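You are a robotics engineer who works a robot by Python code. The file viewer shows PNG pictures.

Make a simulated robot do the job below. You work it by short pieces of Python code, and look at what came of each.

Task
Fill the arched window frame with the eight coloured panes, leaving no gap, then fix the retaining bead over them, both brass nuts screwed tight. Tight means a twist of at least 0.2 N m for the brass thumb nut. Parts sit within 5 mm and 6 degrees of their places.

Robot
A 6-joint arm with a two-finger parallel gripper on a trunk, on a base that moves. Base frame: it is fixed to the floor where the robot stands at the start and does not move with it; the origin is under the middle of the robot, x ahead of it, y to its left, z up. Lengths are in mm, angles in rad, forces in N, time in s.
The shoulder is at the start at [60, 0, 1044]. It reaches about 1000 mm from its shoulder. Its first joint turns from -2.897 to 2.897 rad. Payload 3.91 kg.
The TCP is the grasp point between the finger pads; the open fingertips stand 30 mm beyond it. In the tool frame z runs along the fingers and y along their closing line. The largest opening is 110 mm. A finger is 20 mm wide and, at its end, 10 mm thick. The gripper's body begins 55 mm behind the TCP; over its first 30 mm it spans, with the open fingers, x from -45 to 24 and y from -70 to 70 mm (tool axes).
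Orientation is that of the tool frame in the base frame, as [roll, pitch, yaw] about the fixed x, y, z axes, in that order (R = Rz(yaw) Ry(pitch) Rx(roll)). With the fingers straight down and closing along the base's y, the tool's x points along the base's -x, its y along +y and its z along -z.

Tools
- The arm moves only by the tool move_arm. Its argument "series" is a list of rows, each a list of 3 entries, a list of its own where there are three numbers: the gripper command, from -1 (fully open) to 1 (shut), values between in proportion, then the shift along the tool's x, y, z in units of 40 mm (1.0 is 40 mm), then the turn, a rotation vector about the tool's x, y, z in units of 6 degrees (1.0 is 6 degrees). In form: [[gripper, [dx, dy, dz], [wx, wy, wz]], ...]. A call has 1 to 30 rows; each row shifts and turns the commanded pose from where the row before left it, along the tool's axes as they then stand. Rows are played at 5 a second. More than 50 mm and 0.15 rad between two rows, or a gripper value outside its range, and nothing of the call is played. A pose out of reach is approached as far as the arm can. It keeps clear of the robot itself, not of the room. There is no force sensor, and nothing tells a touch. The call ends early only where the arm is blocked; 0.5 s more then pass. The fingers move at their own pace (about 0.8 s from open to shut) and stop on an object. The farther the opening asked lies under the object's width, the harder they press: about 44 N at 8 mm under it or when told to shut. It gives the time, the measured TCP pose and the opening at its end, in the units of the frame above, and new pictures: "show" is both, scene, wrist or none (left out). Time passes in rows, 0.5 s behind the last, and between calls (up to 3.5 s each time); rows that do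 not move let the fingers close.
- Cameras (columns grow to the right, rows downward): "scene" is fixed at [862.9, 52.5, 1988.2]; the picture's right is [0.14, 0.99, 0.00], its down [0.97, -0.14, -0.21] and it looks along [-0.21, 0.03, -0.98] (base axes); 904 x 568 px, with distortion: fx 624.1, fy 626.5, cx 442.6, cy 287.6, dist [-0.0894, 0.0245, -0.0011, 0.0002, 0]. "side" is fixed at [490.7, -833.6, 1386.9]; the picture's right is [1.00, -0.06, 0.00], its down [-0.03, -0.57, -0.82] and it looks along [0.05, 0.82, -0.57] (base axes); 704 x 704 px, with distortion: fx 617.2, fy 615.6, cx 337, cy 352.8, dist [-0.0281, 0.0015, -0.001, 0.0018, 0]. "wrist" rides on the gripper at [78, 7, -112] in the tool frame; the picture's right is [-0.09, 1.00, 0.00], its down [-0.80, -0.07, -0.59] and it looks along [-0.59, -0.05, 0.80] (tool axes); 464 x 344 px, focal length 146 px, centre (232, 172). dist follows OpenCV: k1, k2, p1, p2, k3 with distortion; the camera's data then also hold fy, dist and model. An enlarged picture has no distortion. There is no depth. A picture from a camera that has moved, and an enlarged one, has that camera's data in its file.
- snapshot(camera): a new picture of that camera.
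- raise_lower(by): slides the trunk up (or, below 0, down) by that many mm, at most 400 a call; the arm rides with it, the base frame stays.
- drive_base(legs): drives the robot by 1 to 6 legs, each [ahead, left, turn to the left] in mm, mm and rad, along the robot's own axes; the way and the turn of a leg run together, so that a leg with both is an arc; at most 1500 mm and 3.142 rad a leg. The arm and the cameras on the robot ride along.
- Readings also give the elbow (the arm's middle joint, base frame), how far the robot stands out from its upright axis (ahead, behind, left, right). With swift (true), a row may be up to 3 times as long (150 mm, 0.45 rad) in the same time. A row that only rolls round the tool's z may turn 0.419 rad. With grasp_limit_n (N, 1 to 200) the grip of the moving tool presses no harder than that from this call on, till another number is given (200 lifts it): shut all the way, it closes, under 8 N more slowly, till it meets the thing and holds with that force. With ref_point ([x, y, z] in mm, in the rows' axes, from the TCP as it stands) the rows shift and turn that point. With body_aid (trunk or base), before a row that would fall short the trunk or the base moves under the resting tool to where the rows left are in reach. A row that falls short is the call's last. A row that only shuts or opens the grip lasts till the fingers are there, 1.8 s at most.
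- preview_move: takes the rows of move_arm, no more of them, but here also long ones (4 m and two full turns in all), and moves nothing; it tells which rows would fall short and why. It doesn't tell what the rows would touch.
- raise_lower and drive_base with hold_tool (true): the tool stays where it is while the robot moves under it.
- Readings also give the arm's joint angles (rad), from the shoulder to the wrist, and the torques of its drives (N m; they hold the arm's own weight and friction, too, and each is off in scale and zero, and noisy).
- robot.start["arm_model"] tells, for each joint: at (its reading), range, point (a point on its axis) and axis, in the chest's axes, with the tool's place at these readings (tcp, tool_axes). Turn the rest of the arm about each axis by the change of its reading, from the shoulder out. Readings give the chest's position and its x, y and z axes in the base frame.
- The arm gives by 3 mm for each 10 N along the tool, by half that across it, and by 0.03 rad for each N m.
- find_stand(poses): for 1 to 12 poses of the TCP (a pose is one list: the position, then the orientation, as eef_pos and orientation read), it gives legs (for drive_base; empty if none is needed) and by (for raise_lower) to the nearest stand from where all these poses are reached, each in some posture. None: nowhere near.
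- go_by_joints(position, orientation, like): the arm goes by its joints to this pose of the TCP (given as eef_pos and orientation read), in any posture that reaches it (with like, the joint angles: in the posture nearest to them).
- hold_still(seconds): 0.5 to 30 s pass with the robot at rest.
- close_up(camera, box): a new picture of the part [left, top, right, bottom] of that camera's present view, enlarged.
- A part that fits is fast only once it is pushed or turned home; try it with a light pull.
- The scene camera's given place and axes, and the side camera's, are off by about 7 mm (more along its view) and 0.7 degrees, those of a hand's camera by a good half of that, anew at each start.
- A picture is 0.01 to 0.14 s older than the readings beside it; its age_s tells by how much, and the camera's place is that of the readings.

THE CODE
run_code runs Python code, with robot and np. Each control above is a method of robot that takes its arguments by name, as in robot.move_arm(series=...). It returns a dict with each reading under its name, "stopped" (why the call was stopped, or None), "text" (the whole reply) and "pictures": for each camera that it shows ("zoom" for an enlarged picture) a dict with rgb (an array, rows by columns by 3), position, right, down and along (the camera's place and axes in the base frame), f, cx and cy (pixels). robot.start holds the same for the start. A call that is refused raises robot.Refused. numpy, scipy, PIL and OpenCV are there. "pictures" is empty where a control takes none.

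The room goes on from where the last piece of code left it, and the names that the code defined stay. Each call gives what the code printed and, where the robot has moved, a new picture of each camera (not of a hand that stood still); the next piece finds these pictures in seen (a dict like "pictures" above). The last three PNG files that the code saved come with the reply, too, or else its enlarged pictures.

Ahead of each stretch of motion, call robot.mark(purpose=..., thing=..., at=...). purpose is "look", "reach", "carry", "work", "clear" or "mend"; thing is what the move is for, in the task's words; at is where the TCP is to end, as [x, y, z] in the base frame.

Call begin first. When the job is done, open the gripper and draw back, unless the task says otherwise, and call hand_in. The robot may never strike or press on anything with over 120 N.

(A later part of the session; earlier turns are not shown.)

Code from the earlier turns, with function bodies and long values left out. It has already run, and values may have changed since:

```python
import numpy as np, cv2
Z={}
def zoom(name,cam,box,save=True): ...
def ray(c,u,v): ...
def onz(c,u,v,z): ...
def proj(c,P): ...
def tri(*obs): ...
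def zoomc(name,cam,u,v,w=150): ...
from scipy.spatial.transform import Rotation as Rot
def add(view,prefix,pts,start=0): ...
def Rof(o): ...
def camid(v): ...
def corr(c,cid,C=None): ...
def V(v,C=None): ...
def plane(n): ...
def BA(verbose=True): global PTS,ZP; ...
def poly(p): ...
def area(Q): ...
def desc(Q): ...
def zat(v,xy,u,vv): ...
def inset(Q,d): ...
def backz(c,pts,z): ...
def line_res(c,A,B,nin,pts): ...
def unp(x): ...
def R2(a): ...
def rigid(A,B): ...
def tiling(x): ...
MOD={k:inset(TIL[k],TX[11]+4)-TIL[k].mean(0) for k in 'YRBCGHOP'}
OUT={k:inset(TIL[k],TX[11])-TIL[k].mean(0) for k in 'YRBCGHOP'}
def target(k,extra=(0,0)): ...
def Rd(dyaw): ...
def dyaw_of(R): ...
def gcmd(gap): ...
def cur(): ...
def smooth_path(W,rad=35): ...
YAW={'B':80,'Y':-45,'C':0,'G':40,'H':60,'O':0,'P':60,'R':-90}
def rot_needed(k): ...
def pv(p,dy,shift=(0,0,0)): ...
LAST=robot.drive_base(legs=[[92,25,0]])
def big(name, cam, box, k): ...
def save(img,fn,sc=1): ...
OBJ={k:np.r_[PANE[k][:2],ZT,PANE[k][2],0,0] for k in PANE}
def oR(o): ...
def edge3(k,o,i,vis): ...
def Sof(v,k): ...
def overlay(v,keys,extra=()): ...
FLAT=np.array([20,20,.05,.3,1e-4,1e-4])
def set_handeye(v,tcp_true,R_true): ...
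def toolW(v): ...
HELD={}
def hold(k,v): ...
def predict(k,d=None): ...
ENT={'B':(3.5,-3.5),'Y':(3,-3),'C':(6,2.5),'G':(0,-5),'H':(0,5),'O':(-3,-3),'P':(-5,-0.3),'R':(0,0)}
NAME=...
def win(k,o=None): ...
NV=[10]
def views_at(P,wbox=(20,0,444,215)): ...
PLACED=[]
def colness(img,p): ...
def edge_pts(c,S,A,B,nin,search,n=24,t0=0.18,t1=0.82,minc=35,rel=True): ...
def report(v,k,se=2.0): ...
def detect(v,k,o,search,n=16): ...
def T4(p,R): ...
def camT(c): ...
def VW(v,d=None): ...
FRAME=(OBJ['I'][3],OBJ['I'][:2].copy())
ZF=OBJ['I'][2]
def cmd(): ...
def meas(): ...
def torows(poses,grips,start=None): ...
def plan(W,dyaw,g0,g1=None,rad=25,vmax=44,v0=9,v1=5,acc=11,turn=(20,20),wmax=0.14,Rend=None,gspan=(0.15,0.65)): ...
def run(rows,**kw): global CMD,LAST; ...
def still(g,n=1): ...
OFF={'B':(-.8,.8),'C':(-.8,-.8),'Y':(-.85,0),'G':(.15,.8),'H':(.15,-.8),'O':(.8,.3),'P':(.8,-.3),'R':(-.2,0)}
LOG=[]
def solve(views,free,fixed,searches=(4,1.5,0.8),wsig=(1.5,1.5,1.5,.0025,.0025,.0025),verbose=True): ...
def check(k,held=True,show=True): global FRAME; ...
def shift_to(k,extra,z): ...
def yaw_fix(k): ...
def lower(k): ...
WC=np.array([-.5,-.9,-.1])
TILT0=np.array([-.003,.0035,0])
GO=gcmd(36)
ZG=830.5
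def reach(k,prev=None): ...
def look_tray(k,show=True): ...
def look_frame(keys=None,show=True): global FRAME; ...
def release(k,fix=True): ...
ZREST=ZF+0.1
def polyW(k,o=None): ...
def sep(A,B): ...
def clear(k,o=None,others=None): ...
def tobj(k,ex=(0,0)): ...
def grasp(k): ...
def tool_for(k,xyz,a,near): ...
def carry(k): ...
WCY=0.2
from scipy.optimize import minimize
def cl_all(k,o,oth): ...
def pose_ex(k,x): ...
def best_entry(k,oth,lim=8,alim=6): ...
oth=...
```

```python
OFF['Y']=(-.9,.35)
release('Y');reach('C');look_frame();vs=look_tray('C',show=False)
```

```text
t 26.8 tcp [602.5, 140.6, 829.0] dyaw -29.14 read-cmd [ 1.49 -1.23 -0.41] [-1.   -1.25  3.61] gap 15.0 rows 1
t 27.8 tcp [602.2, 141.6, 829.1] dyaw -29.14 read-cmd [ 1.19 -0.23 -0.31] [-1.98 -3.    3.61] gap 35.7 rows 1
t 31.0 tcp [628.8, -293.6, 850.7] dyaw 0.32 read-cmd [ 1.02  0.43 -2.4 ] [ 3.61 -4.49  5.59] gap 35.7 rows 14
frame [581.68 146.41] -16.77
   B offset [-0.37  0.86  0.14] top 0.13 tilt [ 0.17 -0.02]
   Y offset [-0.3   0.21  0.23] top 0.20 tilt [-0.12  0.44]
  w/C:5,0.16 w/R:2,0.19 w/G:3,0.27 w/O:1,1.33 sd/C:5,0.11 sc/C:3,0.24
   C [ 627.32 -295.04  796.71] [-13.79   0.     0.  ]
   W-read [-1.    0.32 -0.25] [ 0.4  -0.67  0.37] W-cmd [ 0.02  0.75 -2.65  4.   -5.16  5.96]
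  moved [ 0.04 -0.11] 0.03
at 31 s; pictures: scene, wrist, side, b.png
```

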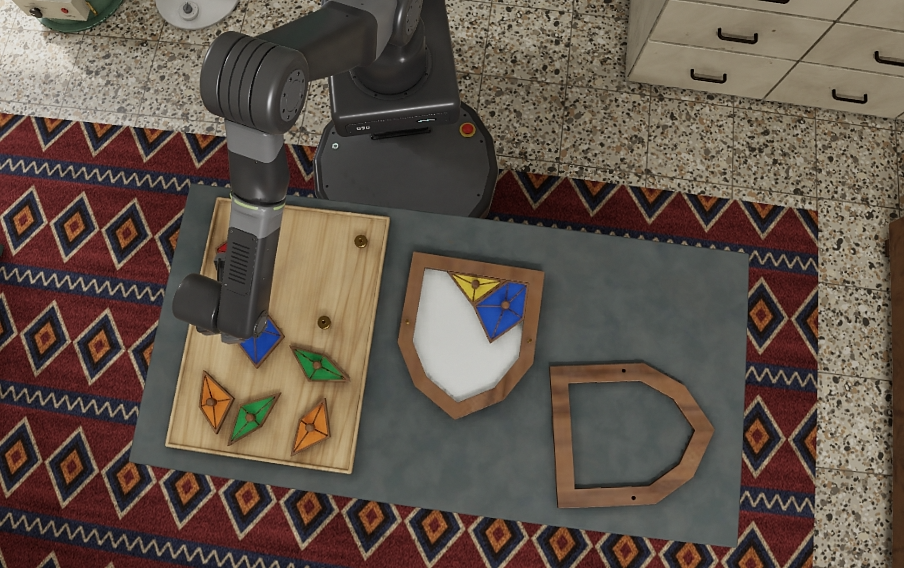

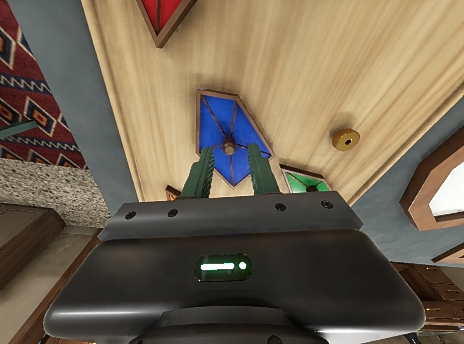

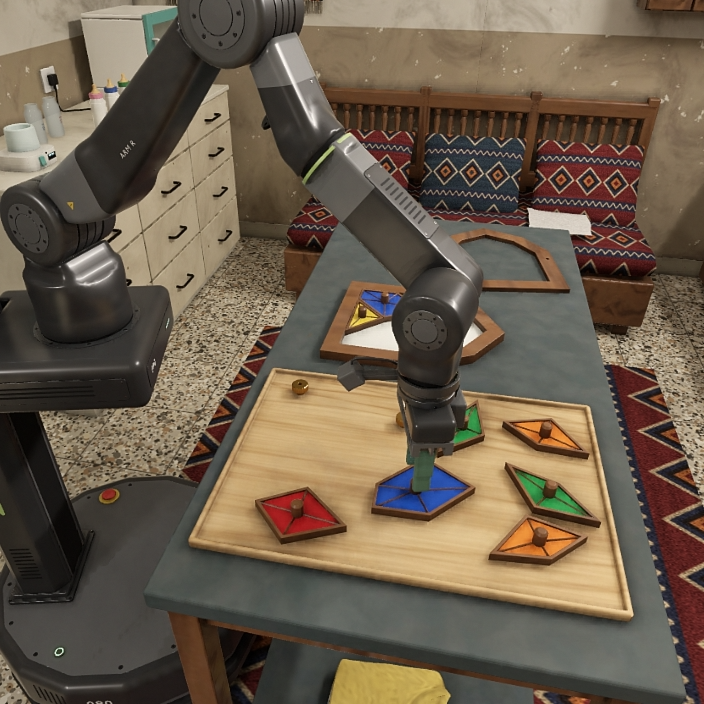

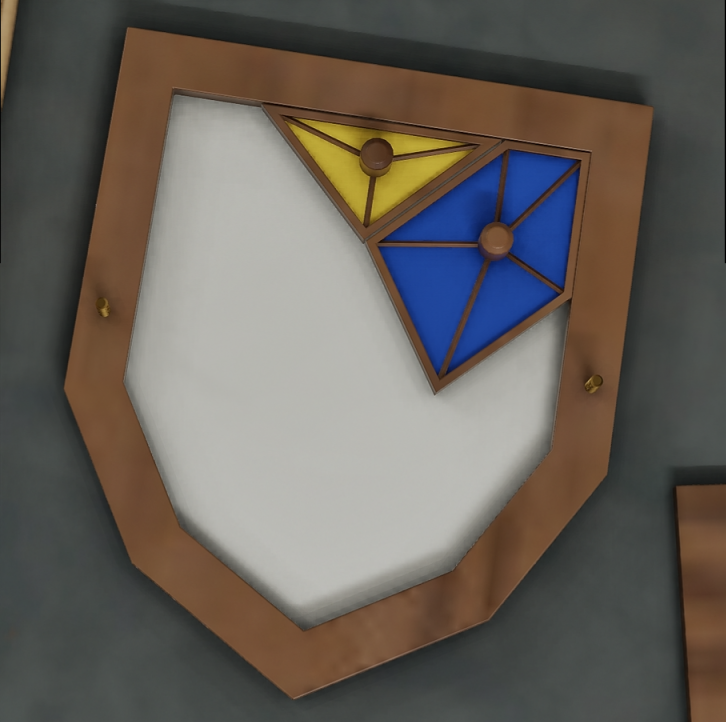

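```python
def wc_at(p):
    A=[];b=[]
    def M(q):
        d=(q-np.array([650,0,840]))/1000;return np.array([[1,0,0,0,d[2],-d[1]],[0,1,0,-d[2],0,d[0]],[0,0,1,d[1],-d[0],0]])
    for v,Cm,e in LOG:
        w=1/(0.6+np.linalg.norm(Cm[:3,3]-p)/300)
        A+=[M(Cm[:3,3])*w,np.c_[np.zeros((3,3)),np.eye(3)]/4];b+=[e[:3]*w,e[3:]/4]
    x=np.linalg.lstsq(np.vstack(A),np.concatenate(b),rcond=None)[0];return M(np.array(p,float))@x,x[3:]
print(wc_at(np.array([620,70,840.])),wc_at(np.array([714,-177,840.])))
def reach(k):
    p,R=cmd();h=np.r_[OBJ[k][:2],853];e,w=wc_at(h);h=h-e
    robot.mark(purpose='reach',thing=NAME[k],at=[h[0],h[1],ZG])
    run(plan([[p[0],p[1],878],[h[0],h[1],878],h],YAW[k],GO,rad=[22,18],turn=(22,12),v0=8,v1=6,Rend=-w*[1e-3,1e-3,0]))
def grasp(k):
    e=LOG[-1][2];p,R=cmd();g=np.r_[OBJ[k][:2],ZG]-np.r_[e[:2],0.5*(e[2]+wc_at(p)[0][2])]-R@np.array([-1.0,0,0])*[1,1,0]
    run(plan([g],dyaw_of(R),GO,v0=6,v1=4,vmax=9,acc=4)+still(GO)+still(1),grasp_limit_n=30)
    vs=views_at(OBJ[k][:3])
    solve(vs,{k:np.array([3,3,.3,.05,.003,.003])},[j for j in 'YRBCGHOP' if j not in PLACED and j!=k],searches=(3,1.5,.8));hold(k,vs[0])
    return 14<LAST['finger_gap']<17 and np.linalg.norm(HELD[k][0]-[-1,0,34])<3
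EN={'C':(6,2.6,0),'G':(11,-9,-6.3),'H':(11,9.2,6.4),'O':(-4,-3,0.5),'P':(-.9,.1,0),'R':(0,0,0)}
def carry(k,hz=3.5):
    tg=pose_ex(k,EN[k]);p,R=cmd();y0=dyaw_of(R)
    r=(np.degrees(tg[3]-OBJ[k][3])+180)%360-180
    if k=='R' and r<0:r+=360
    t,Q=HELD[k];dy=dyaw_of(Rot.from_rotvec([0,0,tg[3]]).as_matrix()@Q.T);dy=y0+r+(dy-y0-r+180)%360-180
    q=np.r_[tg[:2],ZF+11+hz]-Rd(dy)@t;e,w=wc_at(q);q=q-e
    robot.mark(purpose='carry',thing=NAME[k],at=(q-[0,0,11+hz]).tolist())
    run(plan([[p[0],p[1],888],[q[0],q[1],888],q],dy-np.degrees(w[2]/1e3),1,rad=[30,16],turn=(30,30),v0=7,v1=4))
def move_pane(k,steps):
    # steps: (extra x,y,deg, top z); the pane is led through them about its knob
    p,R=cmd();t=R@HELD[k][0];poses=[]
    for x in steps:
        o=pose_ex(k,np.array(x[:3],float));da=(o[3]-OBJ[k][3]+np.pi)%(2*np.pi)-np.pi;Rz=Rot.from_rotvec([0,0,da]).as_matrix()
        poses.append((p+t+np.r_[o[:2]-OBJ[k][:2],x[3]-OBJ[k][2]]-Rz@t,Rz@R))
    run(torows(poses,[1]*len(poses)))
def lower(k):
    e=np.array(EN[k],float);z0=OBJ[k][2];zb=ZREST+0.9
    st=[(*e,max(z0-2.5,ZF+11.3)),(*e,zb+7),(*e,zb+3),(*e,zb+.4)]
    st+=[(*(e*f),zb) for f in ((.75,.45,.18,0) if np.hypot(*e[:2])>8 else (.6,.2,0) if np.hypot(*e[:2])>2 else (0,))]
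    st[-1]=(0,0,0,ZREST+.4);move_pane(k,st)
if grasp('C'):
    carry('C');vs=check('C');print(clear('C'))
```

```text
(array([-0.51, -0.45,  0.77]), array([ 2.01, -2.84,  3.56])) (array([ 0.19,  0.33, -0.39]), array([ 2.25, -2.62,  3.69]))
t 33.3 tcp [628.1, -295.9, 831.1] dyaw 0.44 read-cmd [ 1.8  -0.1  -1.55] [-3.58 -3.51  7.6 ] gap 14.9 rows 5
  w/C:5,0.18 w/R:2,0.40 w/G:2,0.14 sd/C:5,0.08 sc/C:3,0.43
   C [ 627.58 -295.96  796.66] [-13.82   0.02   0.03]
   W-read [-2.09  0.08  0.07] [ 0.56 -1.27 -0.69] W-cmd [-0.29 -0.02 -1.48 -3.02 -4.78  6.91]
in hand [-1.53  0.06 34.51]
t 36.6 tcp [619.5, 73.3, 846.0] dyaw -2.55 read-cmd [1.33 0.12 1.12] [ 3.64 -2.52  3.63] gap 14.9 rows 14
  w/C:5,0.43 w/I:2,1.35 w/B:5,0.15 w/Y:3,0.31 w/F:4,0.12 sd/C:5,0.23 sd/I:4,0.15 sd/F:3,0.26 sc/C:3,0.29 sc/F:3,0.26
   C [619.19  73.52 810.67] [-16.77   0.53   0.15]
   I [581.74 146.48 796.55] [-16.81   0.     0.  ]
   W-read [-1.79  0.12 -0.75] [ 2.38 -2.   -1.73] W-cmd [-0.46  0.24  0.38  6.02 -4.53  1.9 ]
  window offset [5.07 2.55 0.04] want (-0.8, -0.8) top over frame 14.12
in hand [-1.44  0.07 34.58]
{'w0': 6.12, 'w6': 3.56, 'B': 1.98, 'Y': 2.39}
at 37 s; pictures: scene, wrist, side, a.png
```

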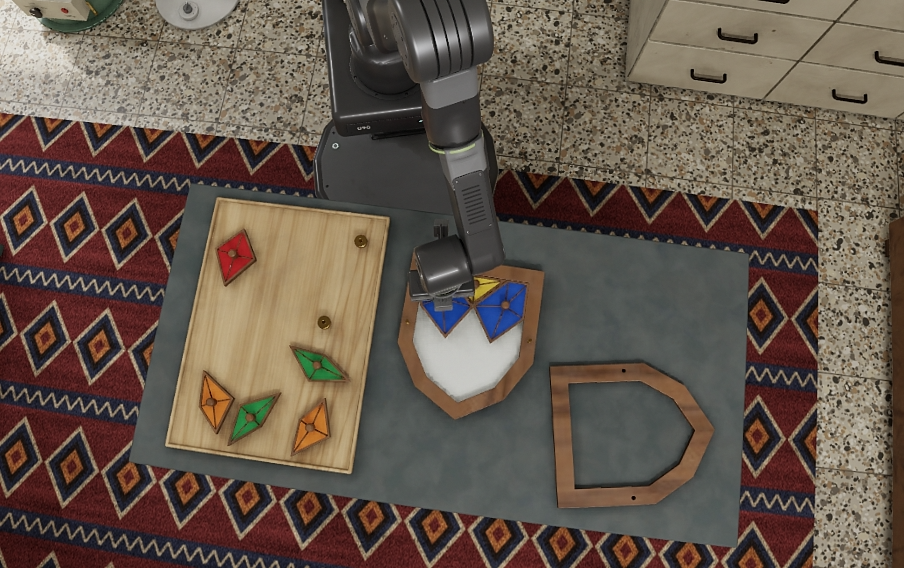

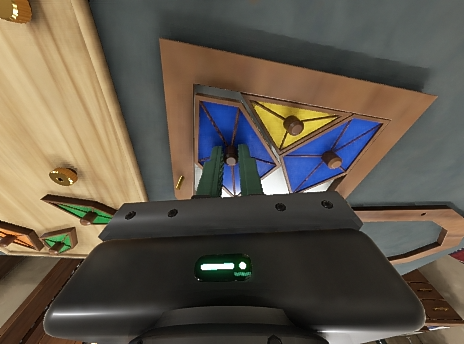

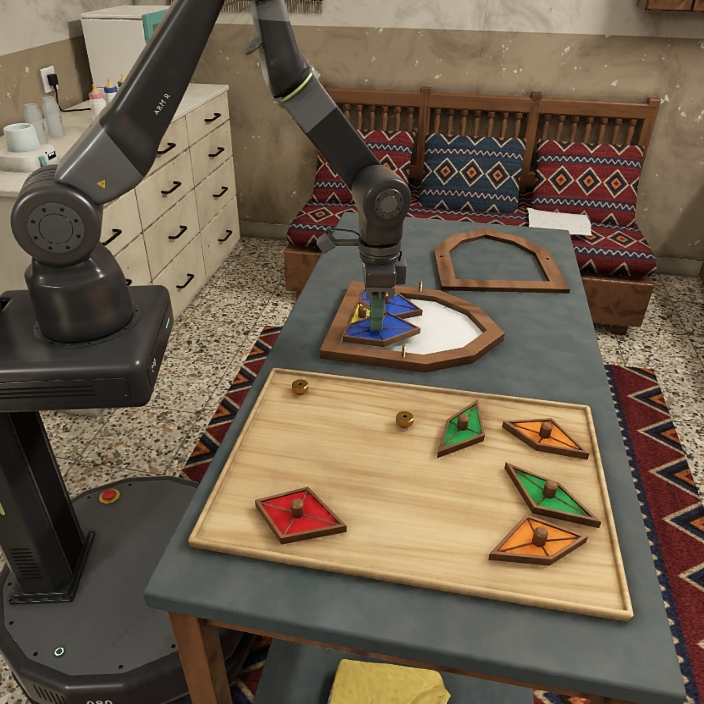

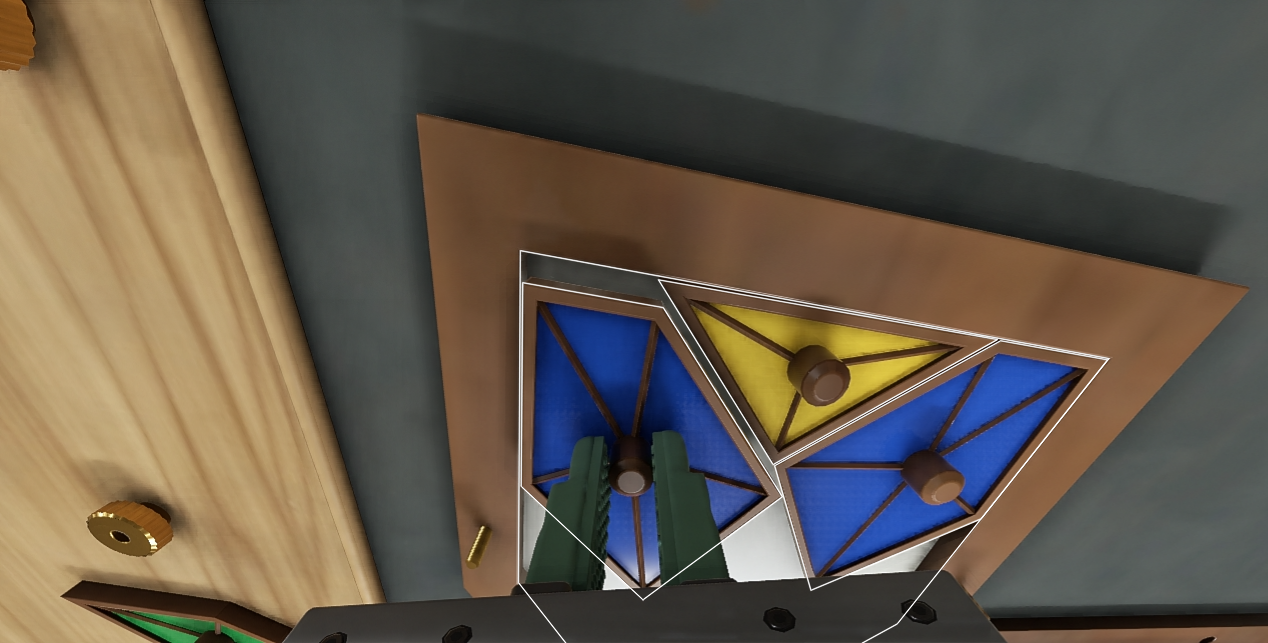

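```python
OFF['C']=(-1.0,-1.0)
lower('C');vs=check('C',show=False);print(clear('C'))
w=win('C')
if abs(w[0]+1)<0.5 and abs(w[1]+1)<0.5 and abs(w[2])<0.4 and OBJ['C'][2]-ZF<1.2:
    release('C',fix=False);reach('G');look_frame();vs=look_tray('G',show=False)
```

```text
t 38.2 tcp [612.2, 72.1, 831.4] dyaw -2.50 read-cmd [0.87 0.56 0.15] [ 5.37 -8.61  5.33] gap 14.9 rows 7
  w/C:5,0.16 w/I:2,2.19 w/B:5,0.23 w/Y:3,0.19 w/F:3,0.10 sd/C:5,0.13 sd/I:4,0.24 sd/F:3,0.22 sc/C:3,0.20 sc/F:3,0.26
   C [613.04  71.72 797.11] [-16.82   0.55  -0.24]
   I [581.81 146.42 796.55] [-16.77   0.     0.  ]
   W-read [-1.09 -0.45  0.66] [ 1.48  0.45 -0.23] W-cmd [-0.23  0.1   0.8   6.84 -8.16  5.09]
  window offset [-0.42 -0.96 -0.05] want (-1.0, -1.0) top over frame 0.56
in hand [-1.77  0.02 34.95]
{'w0': 0.6, 'w6': 0.07, 'B': 2.03, 'Y': 1.02}
at 38 s; pictures: scene, wrist, side, 174_zoom.png, 175_zoom.png, 176_zoom.png
```

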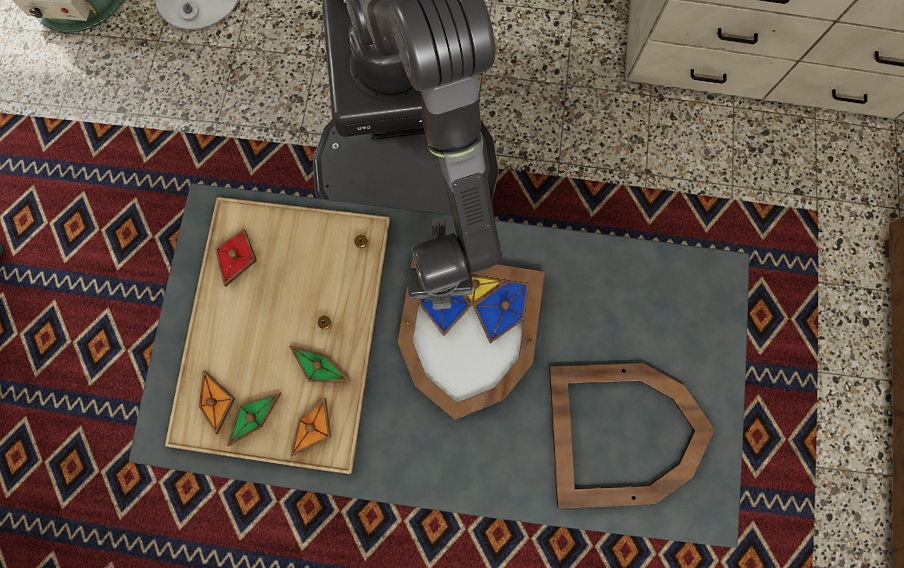

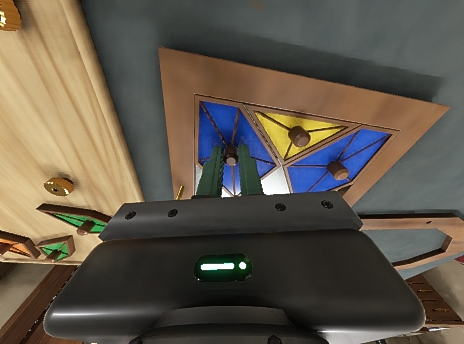

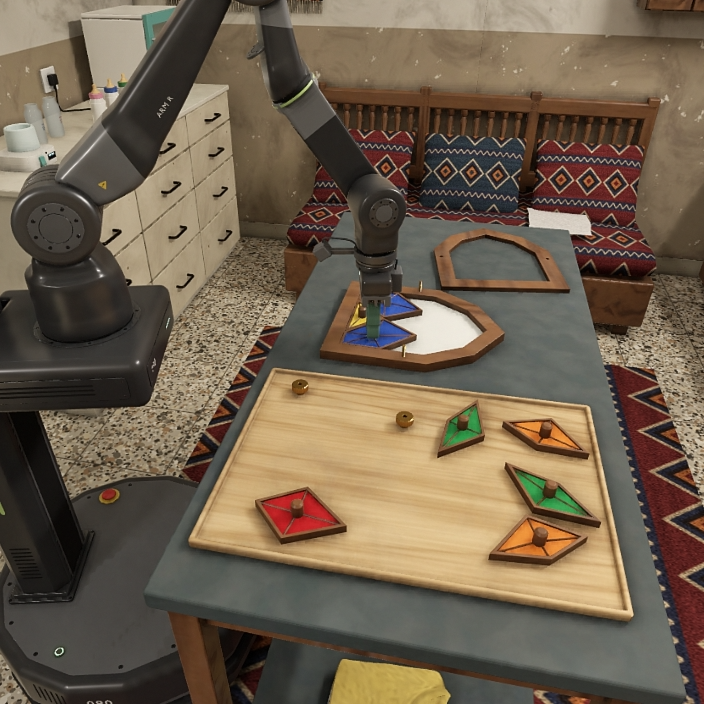

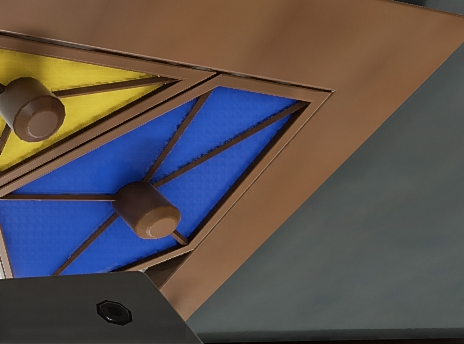

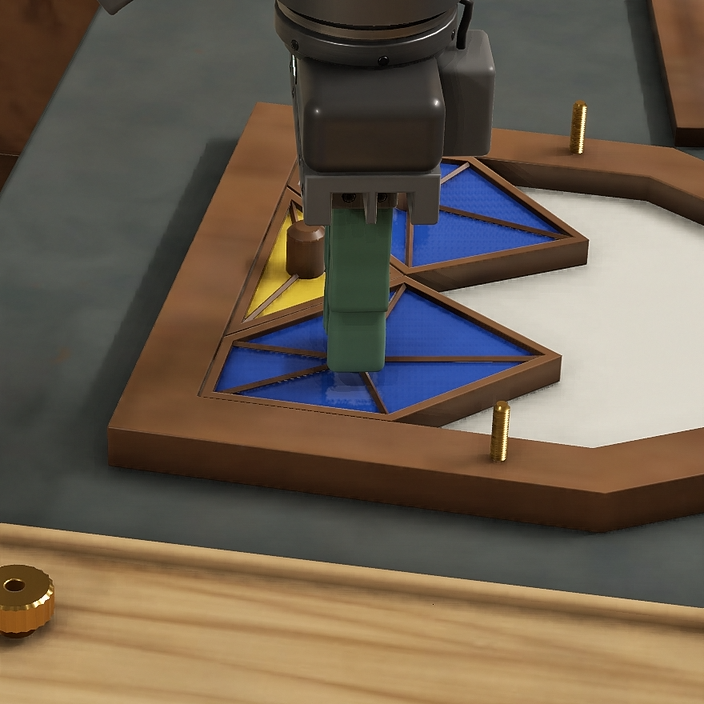

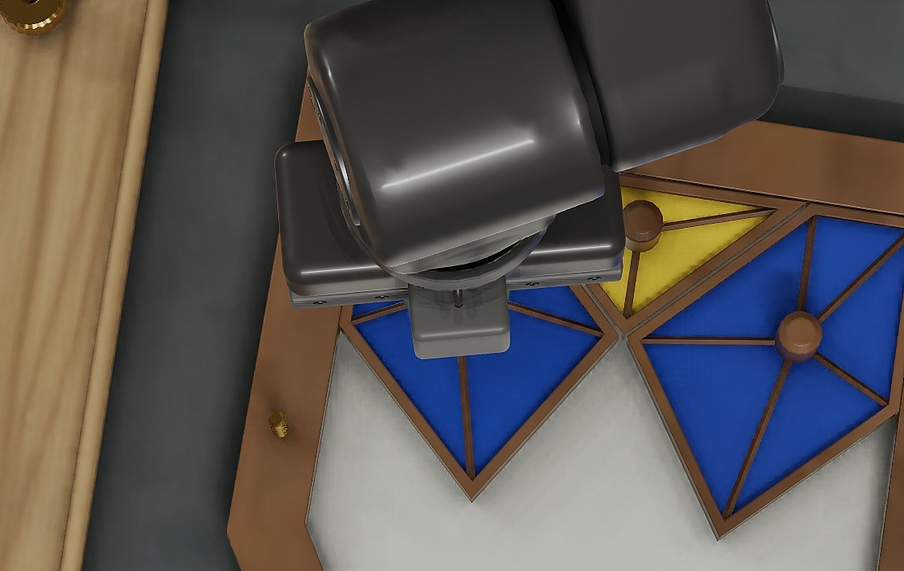

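```python
IED={2,3,4,5}
_det=detect
def detect(v,k,o,search,n=16): return [e for e in _det(v,k,o,search,n) if k!='I' or e[2] in IED]
release('C');reach('G');look_frame();vs=look_tray('G',show=False)
```

```text
t 38.5 tcp [612.1, 72.1, 831.4] dyaw -2.50 read-cmd [1.34 0.43 0.71] [ 7.36 -8.7   5.33] gap 14.9 rows 1
t 39.3 tcp [610.6, 70.4, 830.7] dyaw -2.61 read-cmd [-0.16 -1.27  0.01] [ 0.32 -5.37  3.32] gap 36.0 rows 1
t 41.9 tcp [715.7, -179.3, 852.8] dyaw 40.14 read-cmd [ 1.09 -1.9  -0.47] [ 0.78 -5.28  2.47] gap 36.0 rows 11
frame [581.66 146.28] -16.73
   B offset [-0.41  0.9   0.07] top 0.12 tilt [0.11 0.05]
   Y offset [-0.31  0.24  0.21] top 0.25 tilt [-0.09  0.65]
   C offset [-0.63 -0.93  0.03] top 0.19 tilt [0.12 0.08]
  w/G:4,0.16 w/H:4,0.11 w/O:2,0.26 w/P:3,0.30 sd/G:4,0.15 sc/G:2,0.30
   G [ 714.67 -176.99  796.72] [68.56  0.   -0.  ]
   W-read [-2.05  0.29 -0.86] [ 2.21 -0.25  0.57] W-cmd [-0.96 -1.61 -1.32  2.99 -5.53  3.03]
  moved [0.03 0.08] 0.05
at 42 s; pictures: scene, wrist, side, b.png
```

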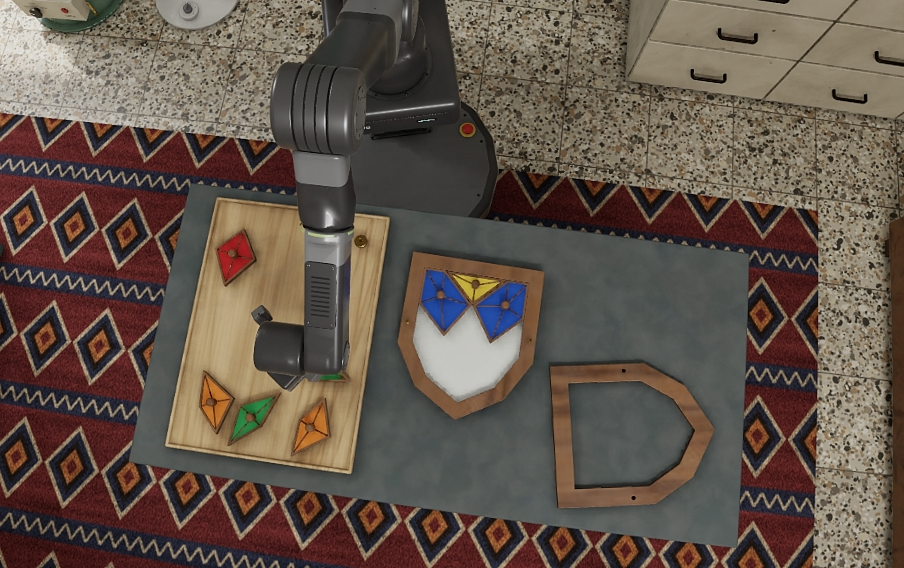

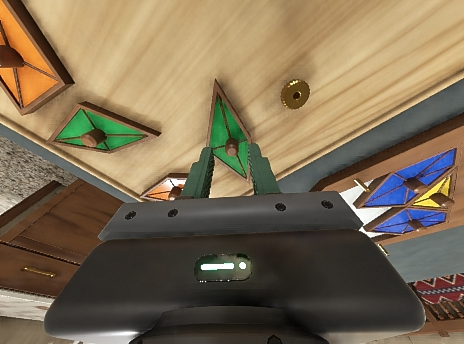

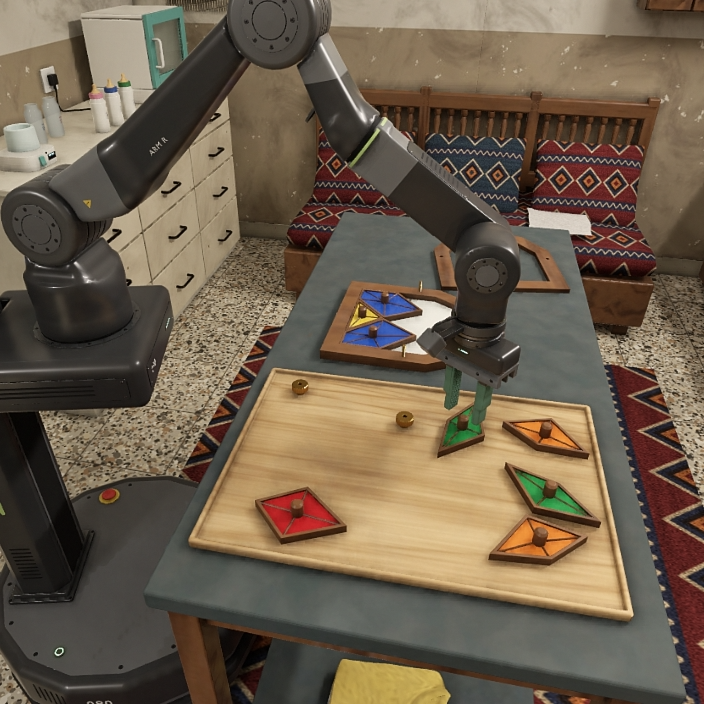

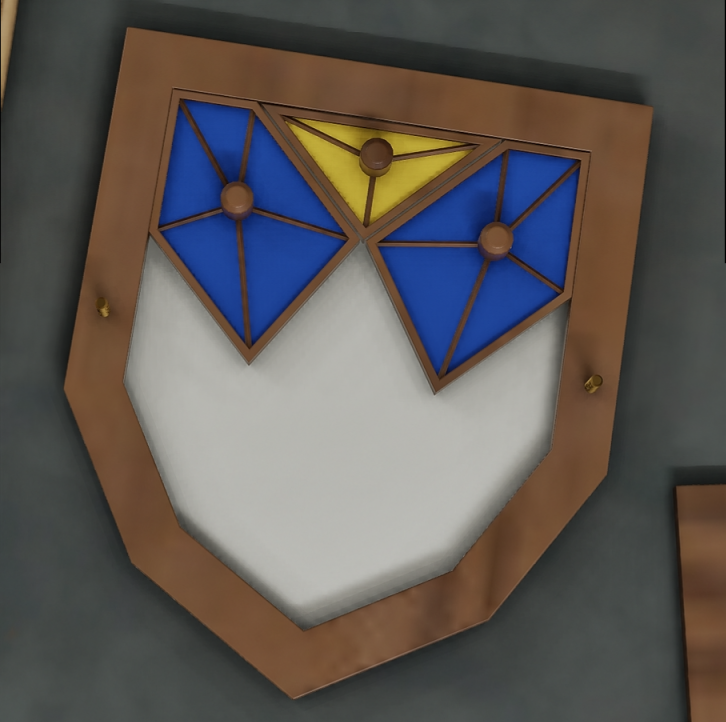

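```python
def oth_now(k): return {j:polyW(j) for j in PLACED if j!=k}
def best_entry(k,oth,lim=8,alim=6,cap=2.2):
    best=None
    for s0 in [(0,0,0),(6,-6,-5),(6,6,5),(-3,-3,0),(-3,3,0)]:
        r=minimize(lambda x:-x[3]+0.0005*np.sum(x[:3]**2),np.r_[s0,0],method='SLSQP',bounds=[(-lim,lim)]*2+[(-alim,alim),(-5,cap)],constraints={'type':'ineq','fun':lambda x:cl_all(k,pose_ex(k,x),oth)-x[3]})
        if r.success and(best is None or r.fun<best.fun):best=r
    return best.x
OFF['G']=(.15,.9)
x=best_entry('G',oth_now('G'),15,10);EN['G']=tuple(x[:3]);print(x,[cl_all('G',pose_ex('G',x*f),oth_now('G')).min().round(2) for f in(.75,.45,.18,0)])
if grasp('G'):
    carry('G');vs=check('G');print(clear('G'))
```

```text
[ 12.73 -10.72  -7.79   2.2 ] [np.float64(1.49), np.float64(0.96), np.float64(0.48), np.float64(0.15)]
t 44.2 tcp [715.3, -176.6, 829.6] dyaw 40.14 read-cmd [ 0.44 -0.58 -1.91] [-1.67 -0.81  2.47] gap 14.9 rows 5
  w/G:3,0.12 w/H:4,0.10 w/P:2,0.09 sd/G:4,0.18 sc/G:1,0.30
   G [ 714.43 -176.56  796.82] [68.65  0.01 -0.04]
   W-read [-1.21 -0.26  1.32] [ 0.74 -0.22 -0.32] W-cmd [-0.78 -0.84 -0.59 -0.93 -1.03  2.15]
in hand [-0.61  0.04 34.1 ]
t 47.7 tcp [745.8, 168.0, 844.0] dyaw -52.92 read-cmd [-0.37 -0.75 -0.08] [-0.98 -1.94  5.48] gap 14.8 rows 16
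  w/G:3,0.12 w/B:5,0.16 w/Y:3,0.69 w/C:5,0.24 w/F:5,0.31 sd/G:4,0.12 sd/I:4,0.30 sd/F:3,0.39 sc/G:2,0.05 sc/I:2,0.35 sc/F:1,0.34
   G [745.31 168.33 810.05] [-24.51  -0.53   0.12]
   I [581.54 146.32 796.54] [-16.79   0.     0.  ]
   W-read [-0.83  0.96  0.27] [ 0.35 -1.71 -0.09] W-cmd [-1.2   0.21  0.19 -0.64 -3.65  5.39]
  window offset [12.56 -9.64 -7.73] want (0.15, 0.9) top over frame 13.50
in hand [-0.62 -0.03 34.22]
{'w1': 2.09, 'w2': 2.22, 'w3': 2.32, 'B': 1.91}
at 48 s; pictures: scene, wrist, side, a.png
```

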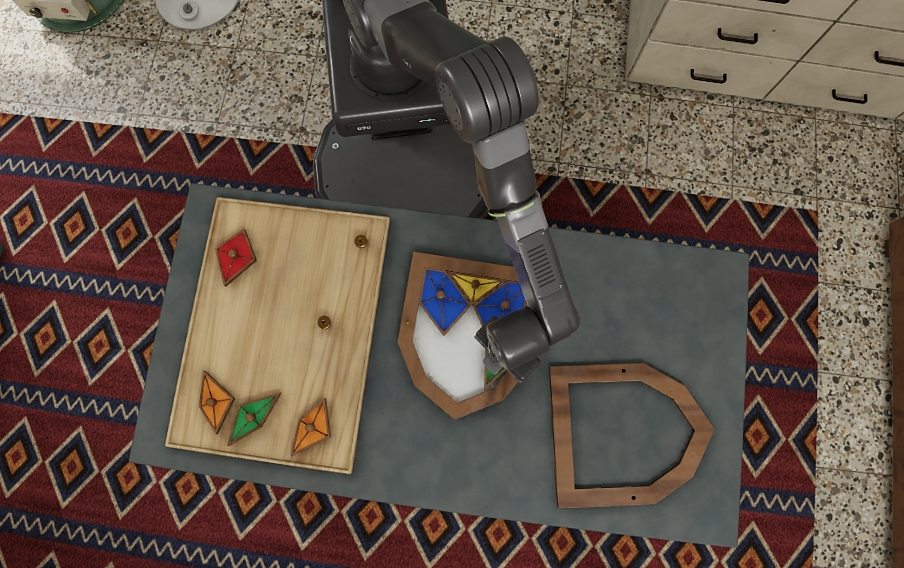

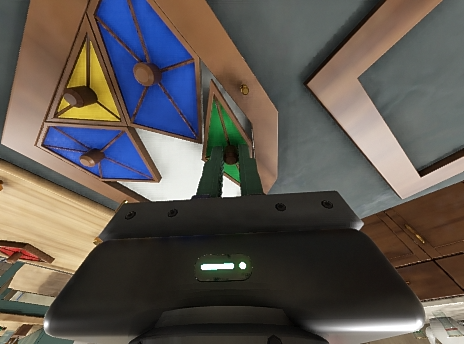

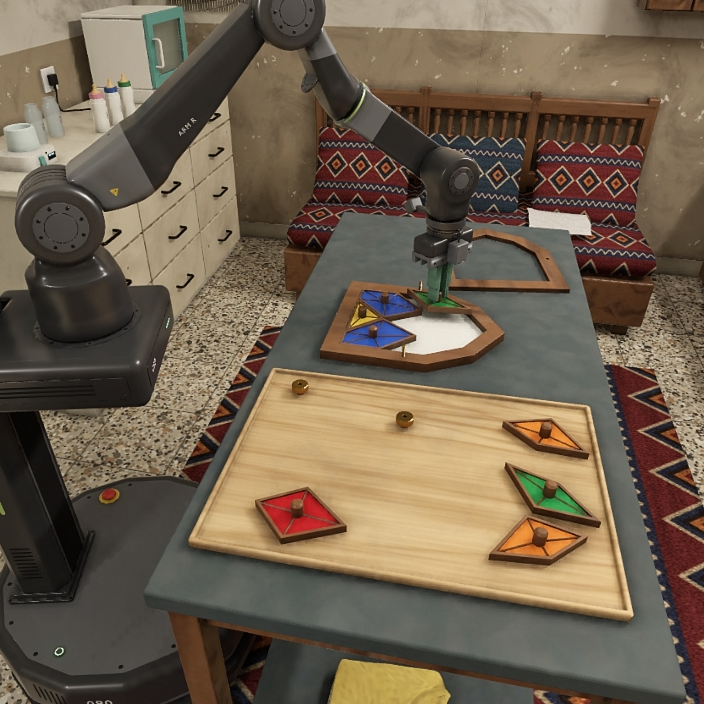

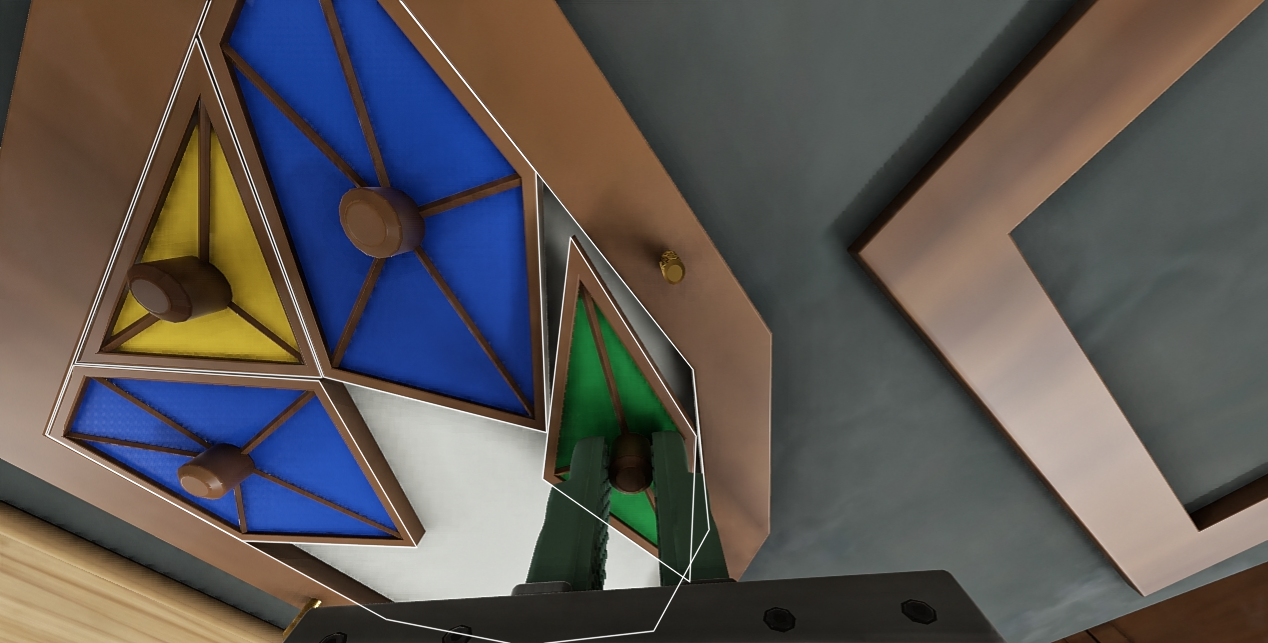

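```python
def lower(k,over=0.45):
    e=np.array(EN[k],float);z0=OBJ[k][2];zb=ZREST+0.9;L=np.hypot(*e[:2])
    st=[(*e,max(z0-2.5,ZF+11.3)),(*e,zb+7),(*e,zb+3),(*e,zb+.4)]
    st+=[(*(e*f),zb) for f in ((.8,.55,.3,.1,0) if L>8 else (.6,.2,0) if L>2 else (0,))]
    st[-1]=(*(-e[:2]/max(L,1e-6)*over),0,ZREST+.4);move_pane(k,st)
lower('G');vs=check('G');print(clear('G'))
```

```text
t 49.9 tcp [736.4, 181.5, 832.6] dyaw -45.41 read-cmd [-0.6  -1.26  1.52] [ 0.71 -0.65  1.63] gap 14.8 rows 9
  w/G:3,0.13 w/B:5,0.32 w/Y:3,0.89 w/C:5,0.18 w/F:3,0.35 sd/G:4,0.16 sd/I:4,0.27 sd/F:3,0.38 sc/G:2,0.07 sc/I:2,0.28 sc/F:1,0.38
   G [736.31 180.14 796.97] [-17.04  -0.42   0.16]
   I [581.59 146.37 796.54] [-16.79   0.     0.  ]
   W-read [-0.36 -0.88 -1.5 ] [1.85 0.01 0.79] W-cmd [-0.96 -2.14  0.02  2.55 -0.64  2.42]
  window offset [ 0.49 -0.99 -0.26] want (0.15, 0.9) top over frame 0.42
in hand [-0.58 -0.07 34.13]
{'w1': 1.75, 'w2': 1.62, 'w3': 1.59, 'B': -0.4}
at 50 s; pictures: scene, wrist, side, a.png
```

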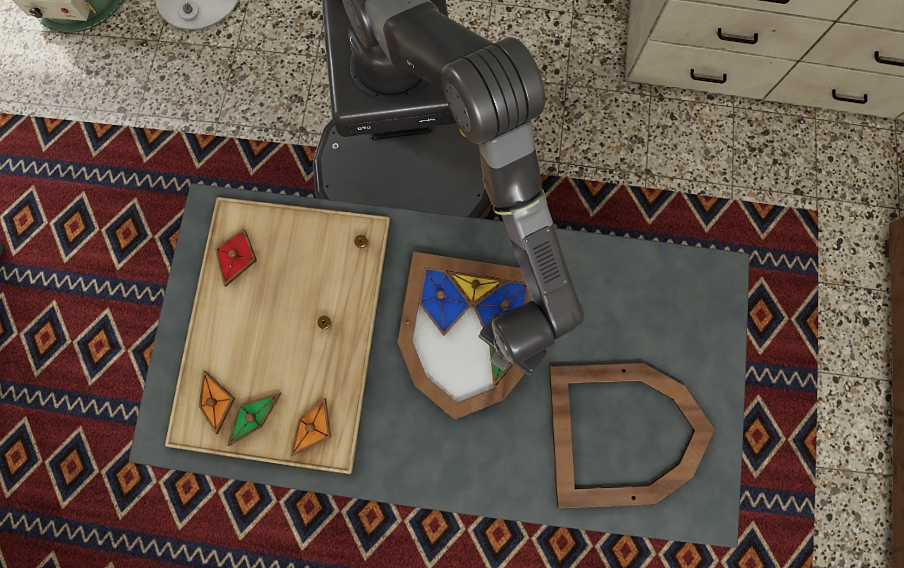

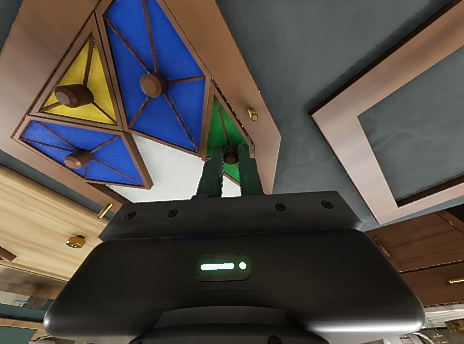

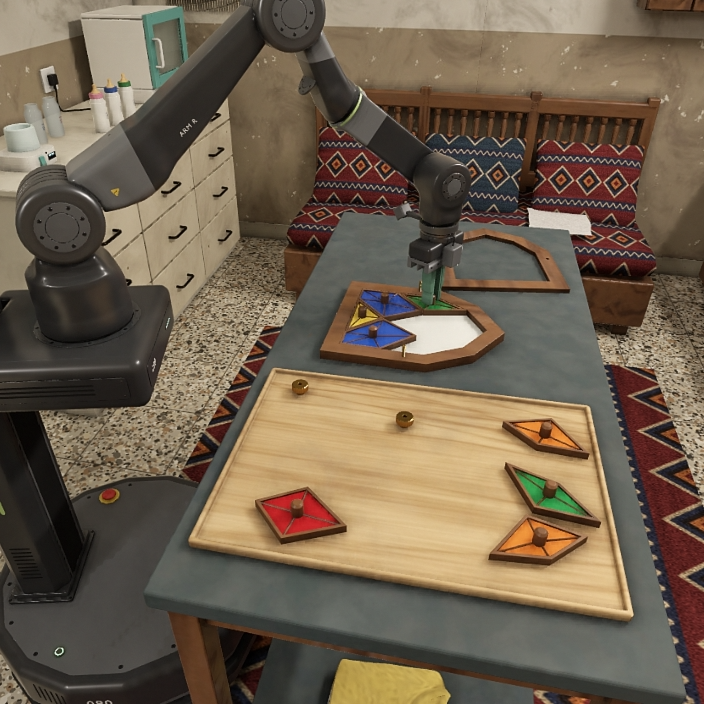

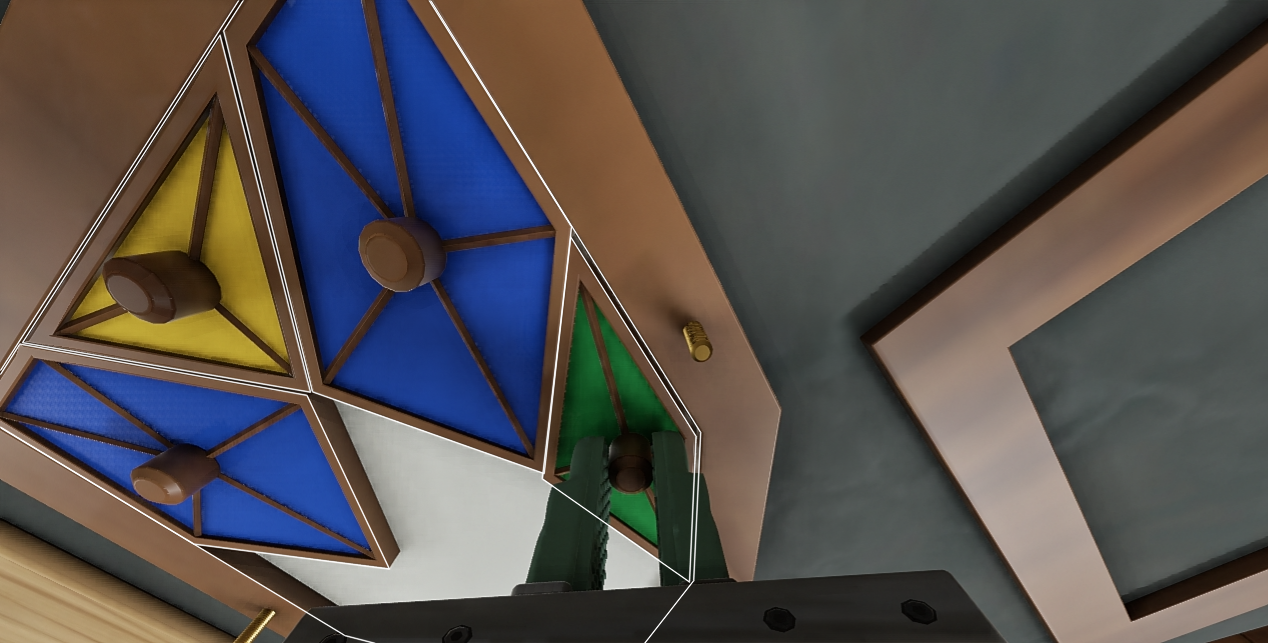

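```python
def check(k,held=True,show=True,nb=()):
    global FRAME
    if held: predict(k)
    vs=views_at(OBJ[k][:3])
    fr={k:np.array([3,3,1.,.03,.01,.01]),'I':np.array([.3,.3,.02,.002,1e-5,1e-5])}
    for j in nb: fr[j]=np.array([.5,.5,.02,.005,1e-4,1e-4])
    solve(vs,fr,[j for j in PLACED if j not in fr],searches=(3,1.5,.8))
    FRAME=(OBJ['I'][3],OBJ['I'][:2].copy())
    print('  window offset',win(k),'want',OFF[k],'top over frame %.2f'%(OBJ[k][2]-ZF),{j:win(j) for j in nb},clear(k))
    if held: hold(k,vs[0])
    if show: save(overlay(vs[0],['I',k]+PLACED)[150:,250:1020],'a.png')
    return vs
def letgo(k):
    p,R=cmd();robot.mark(purpose='clear',thing=NAME[k],at=[p[0],p[1],p[2]+30]);run(still(GO))
    if k not in PLACED: PLACED.append(k)
def good(k,tol=0.5):
    w=win(k);return np.hypot(*(w[:2]-OFF[k]))<tol and abs(w[2])<0.45 and OBJ[k][2]-ZF<0.9
move_pane('G',[(0.1,0.15,0,ZREST+.2)]);vs=check('G',nb='B')
if good('G',.6):
    letgo('G');IED={3,4,5};reach('H');look_frame();vs=look_tray('H',show=False)
```

```text
t 50.4 tcp [737.3, 182.1, 831.1] dyaw -45.07 read-cmd [-0.05 -2.69  0.14] [-1.41  0.07  3.16] gap 14.9 rows 1
  w/G:3,0.10 w/B:5,0.13 w/Y:3,0.74 w/C:5,0.21 w/F:3,0.32 sd/G:4,0.12 sd/I:4,0.26 sd/B:5,0.09 sd/F:3,0.42 sc/G:2,0.08 sc/I:2,0.31 sc/B:3,0.15 sc/F:1,0.47
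   G [736.88 181.92 797.36] [-16.76  -0.54   0.26]
   I [581.57 146.36 796.53] [-16.79   0.     0.  ]
   B [648.7  191.23 796.67] [-16.77   0.11   0.05]
   W-read [-0.71  0.41  0.41] [ 1.19 -0.51  0.54] W-cmd [-0.76 -2.27  0.55 -0.22 -0.44  3.7 ]
  window offset [0.55 0.91 0.03] want (0.15, 0.9) top over frame 0.81 {'B': array([-0.57,  0.8 ,  0.02])} {'w1': 0.14, 'w2': -0.04, 'w3': 0.34, 'B': 1.33}
in hand [-0.61 -0.06 34.15]
t 51.1 tcp [738.5, 184.0, 832.3] dyaw -45.07 read-cmd [ 1.15 -0.79  1.34] [-2.83 -1.34  3.16] gap 35.9 rows 1
t 55.5 tcp [796.3, -310.9, 854.6] dyaw 60.19 read-cmd [0.97 0.57 0.96] [0.35 2.   3.39] gap 35.9 rows 17
frame [581.61 146.31] -16.77
   B offset [-0.49  0.81 -0.01] top 0.12 tilt [0.11 0.05]
   Y offset [-0.24  0.23  0.28] top 0.27 tilt [-0.06  0.78]
   C offset [-0.52 -0.92  0.08] top 0.19 tilt [0.09 0.1 ]
   G offset [ 0.41  0.86 -0.04] top -0.04 tilt [-0.14  0.12]
  w/H:4,0.10 w/O:4,0.21 w/P:1,0.66 sd/H:4,0.16 sc/H:1,0.33
   H [ 795.54 -311.6   796.73] [112.99  -0.     0.  ]
   W-read [-1.95 -1.57 -0.45] [ 1.81 -0.99 -0.94] W-cmd [-0.97 -0.99  0.51  2.16  1.    2.45]
  moved [ 0.05 -0.05] -0.03
at 56 s; pictures: scene, wrist, side, a.png, b.png
```

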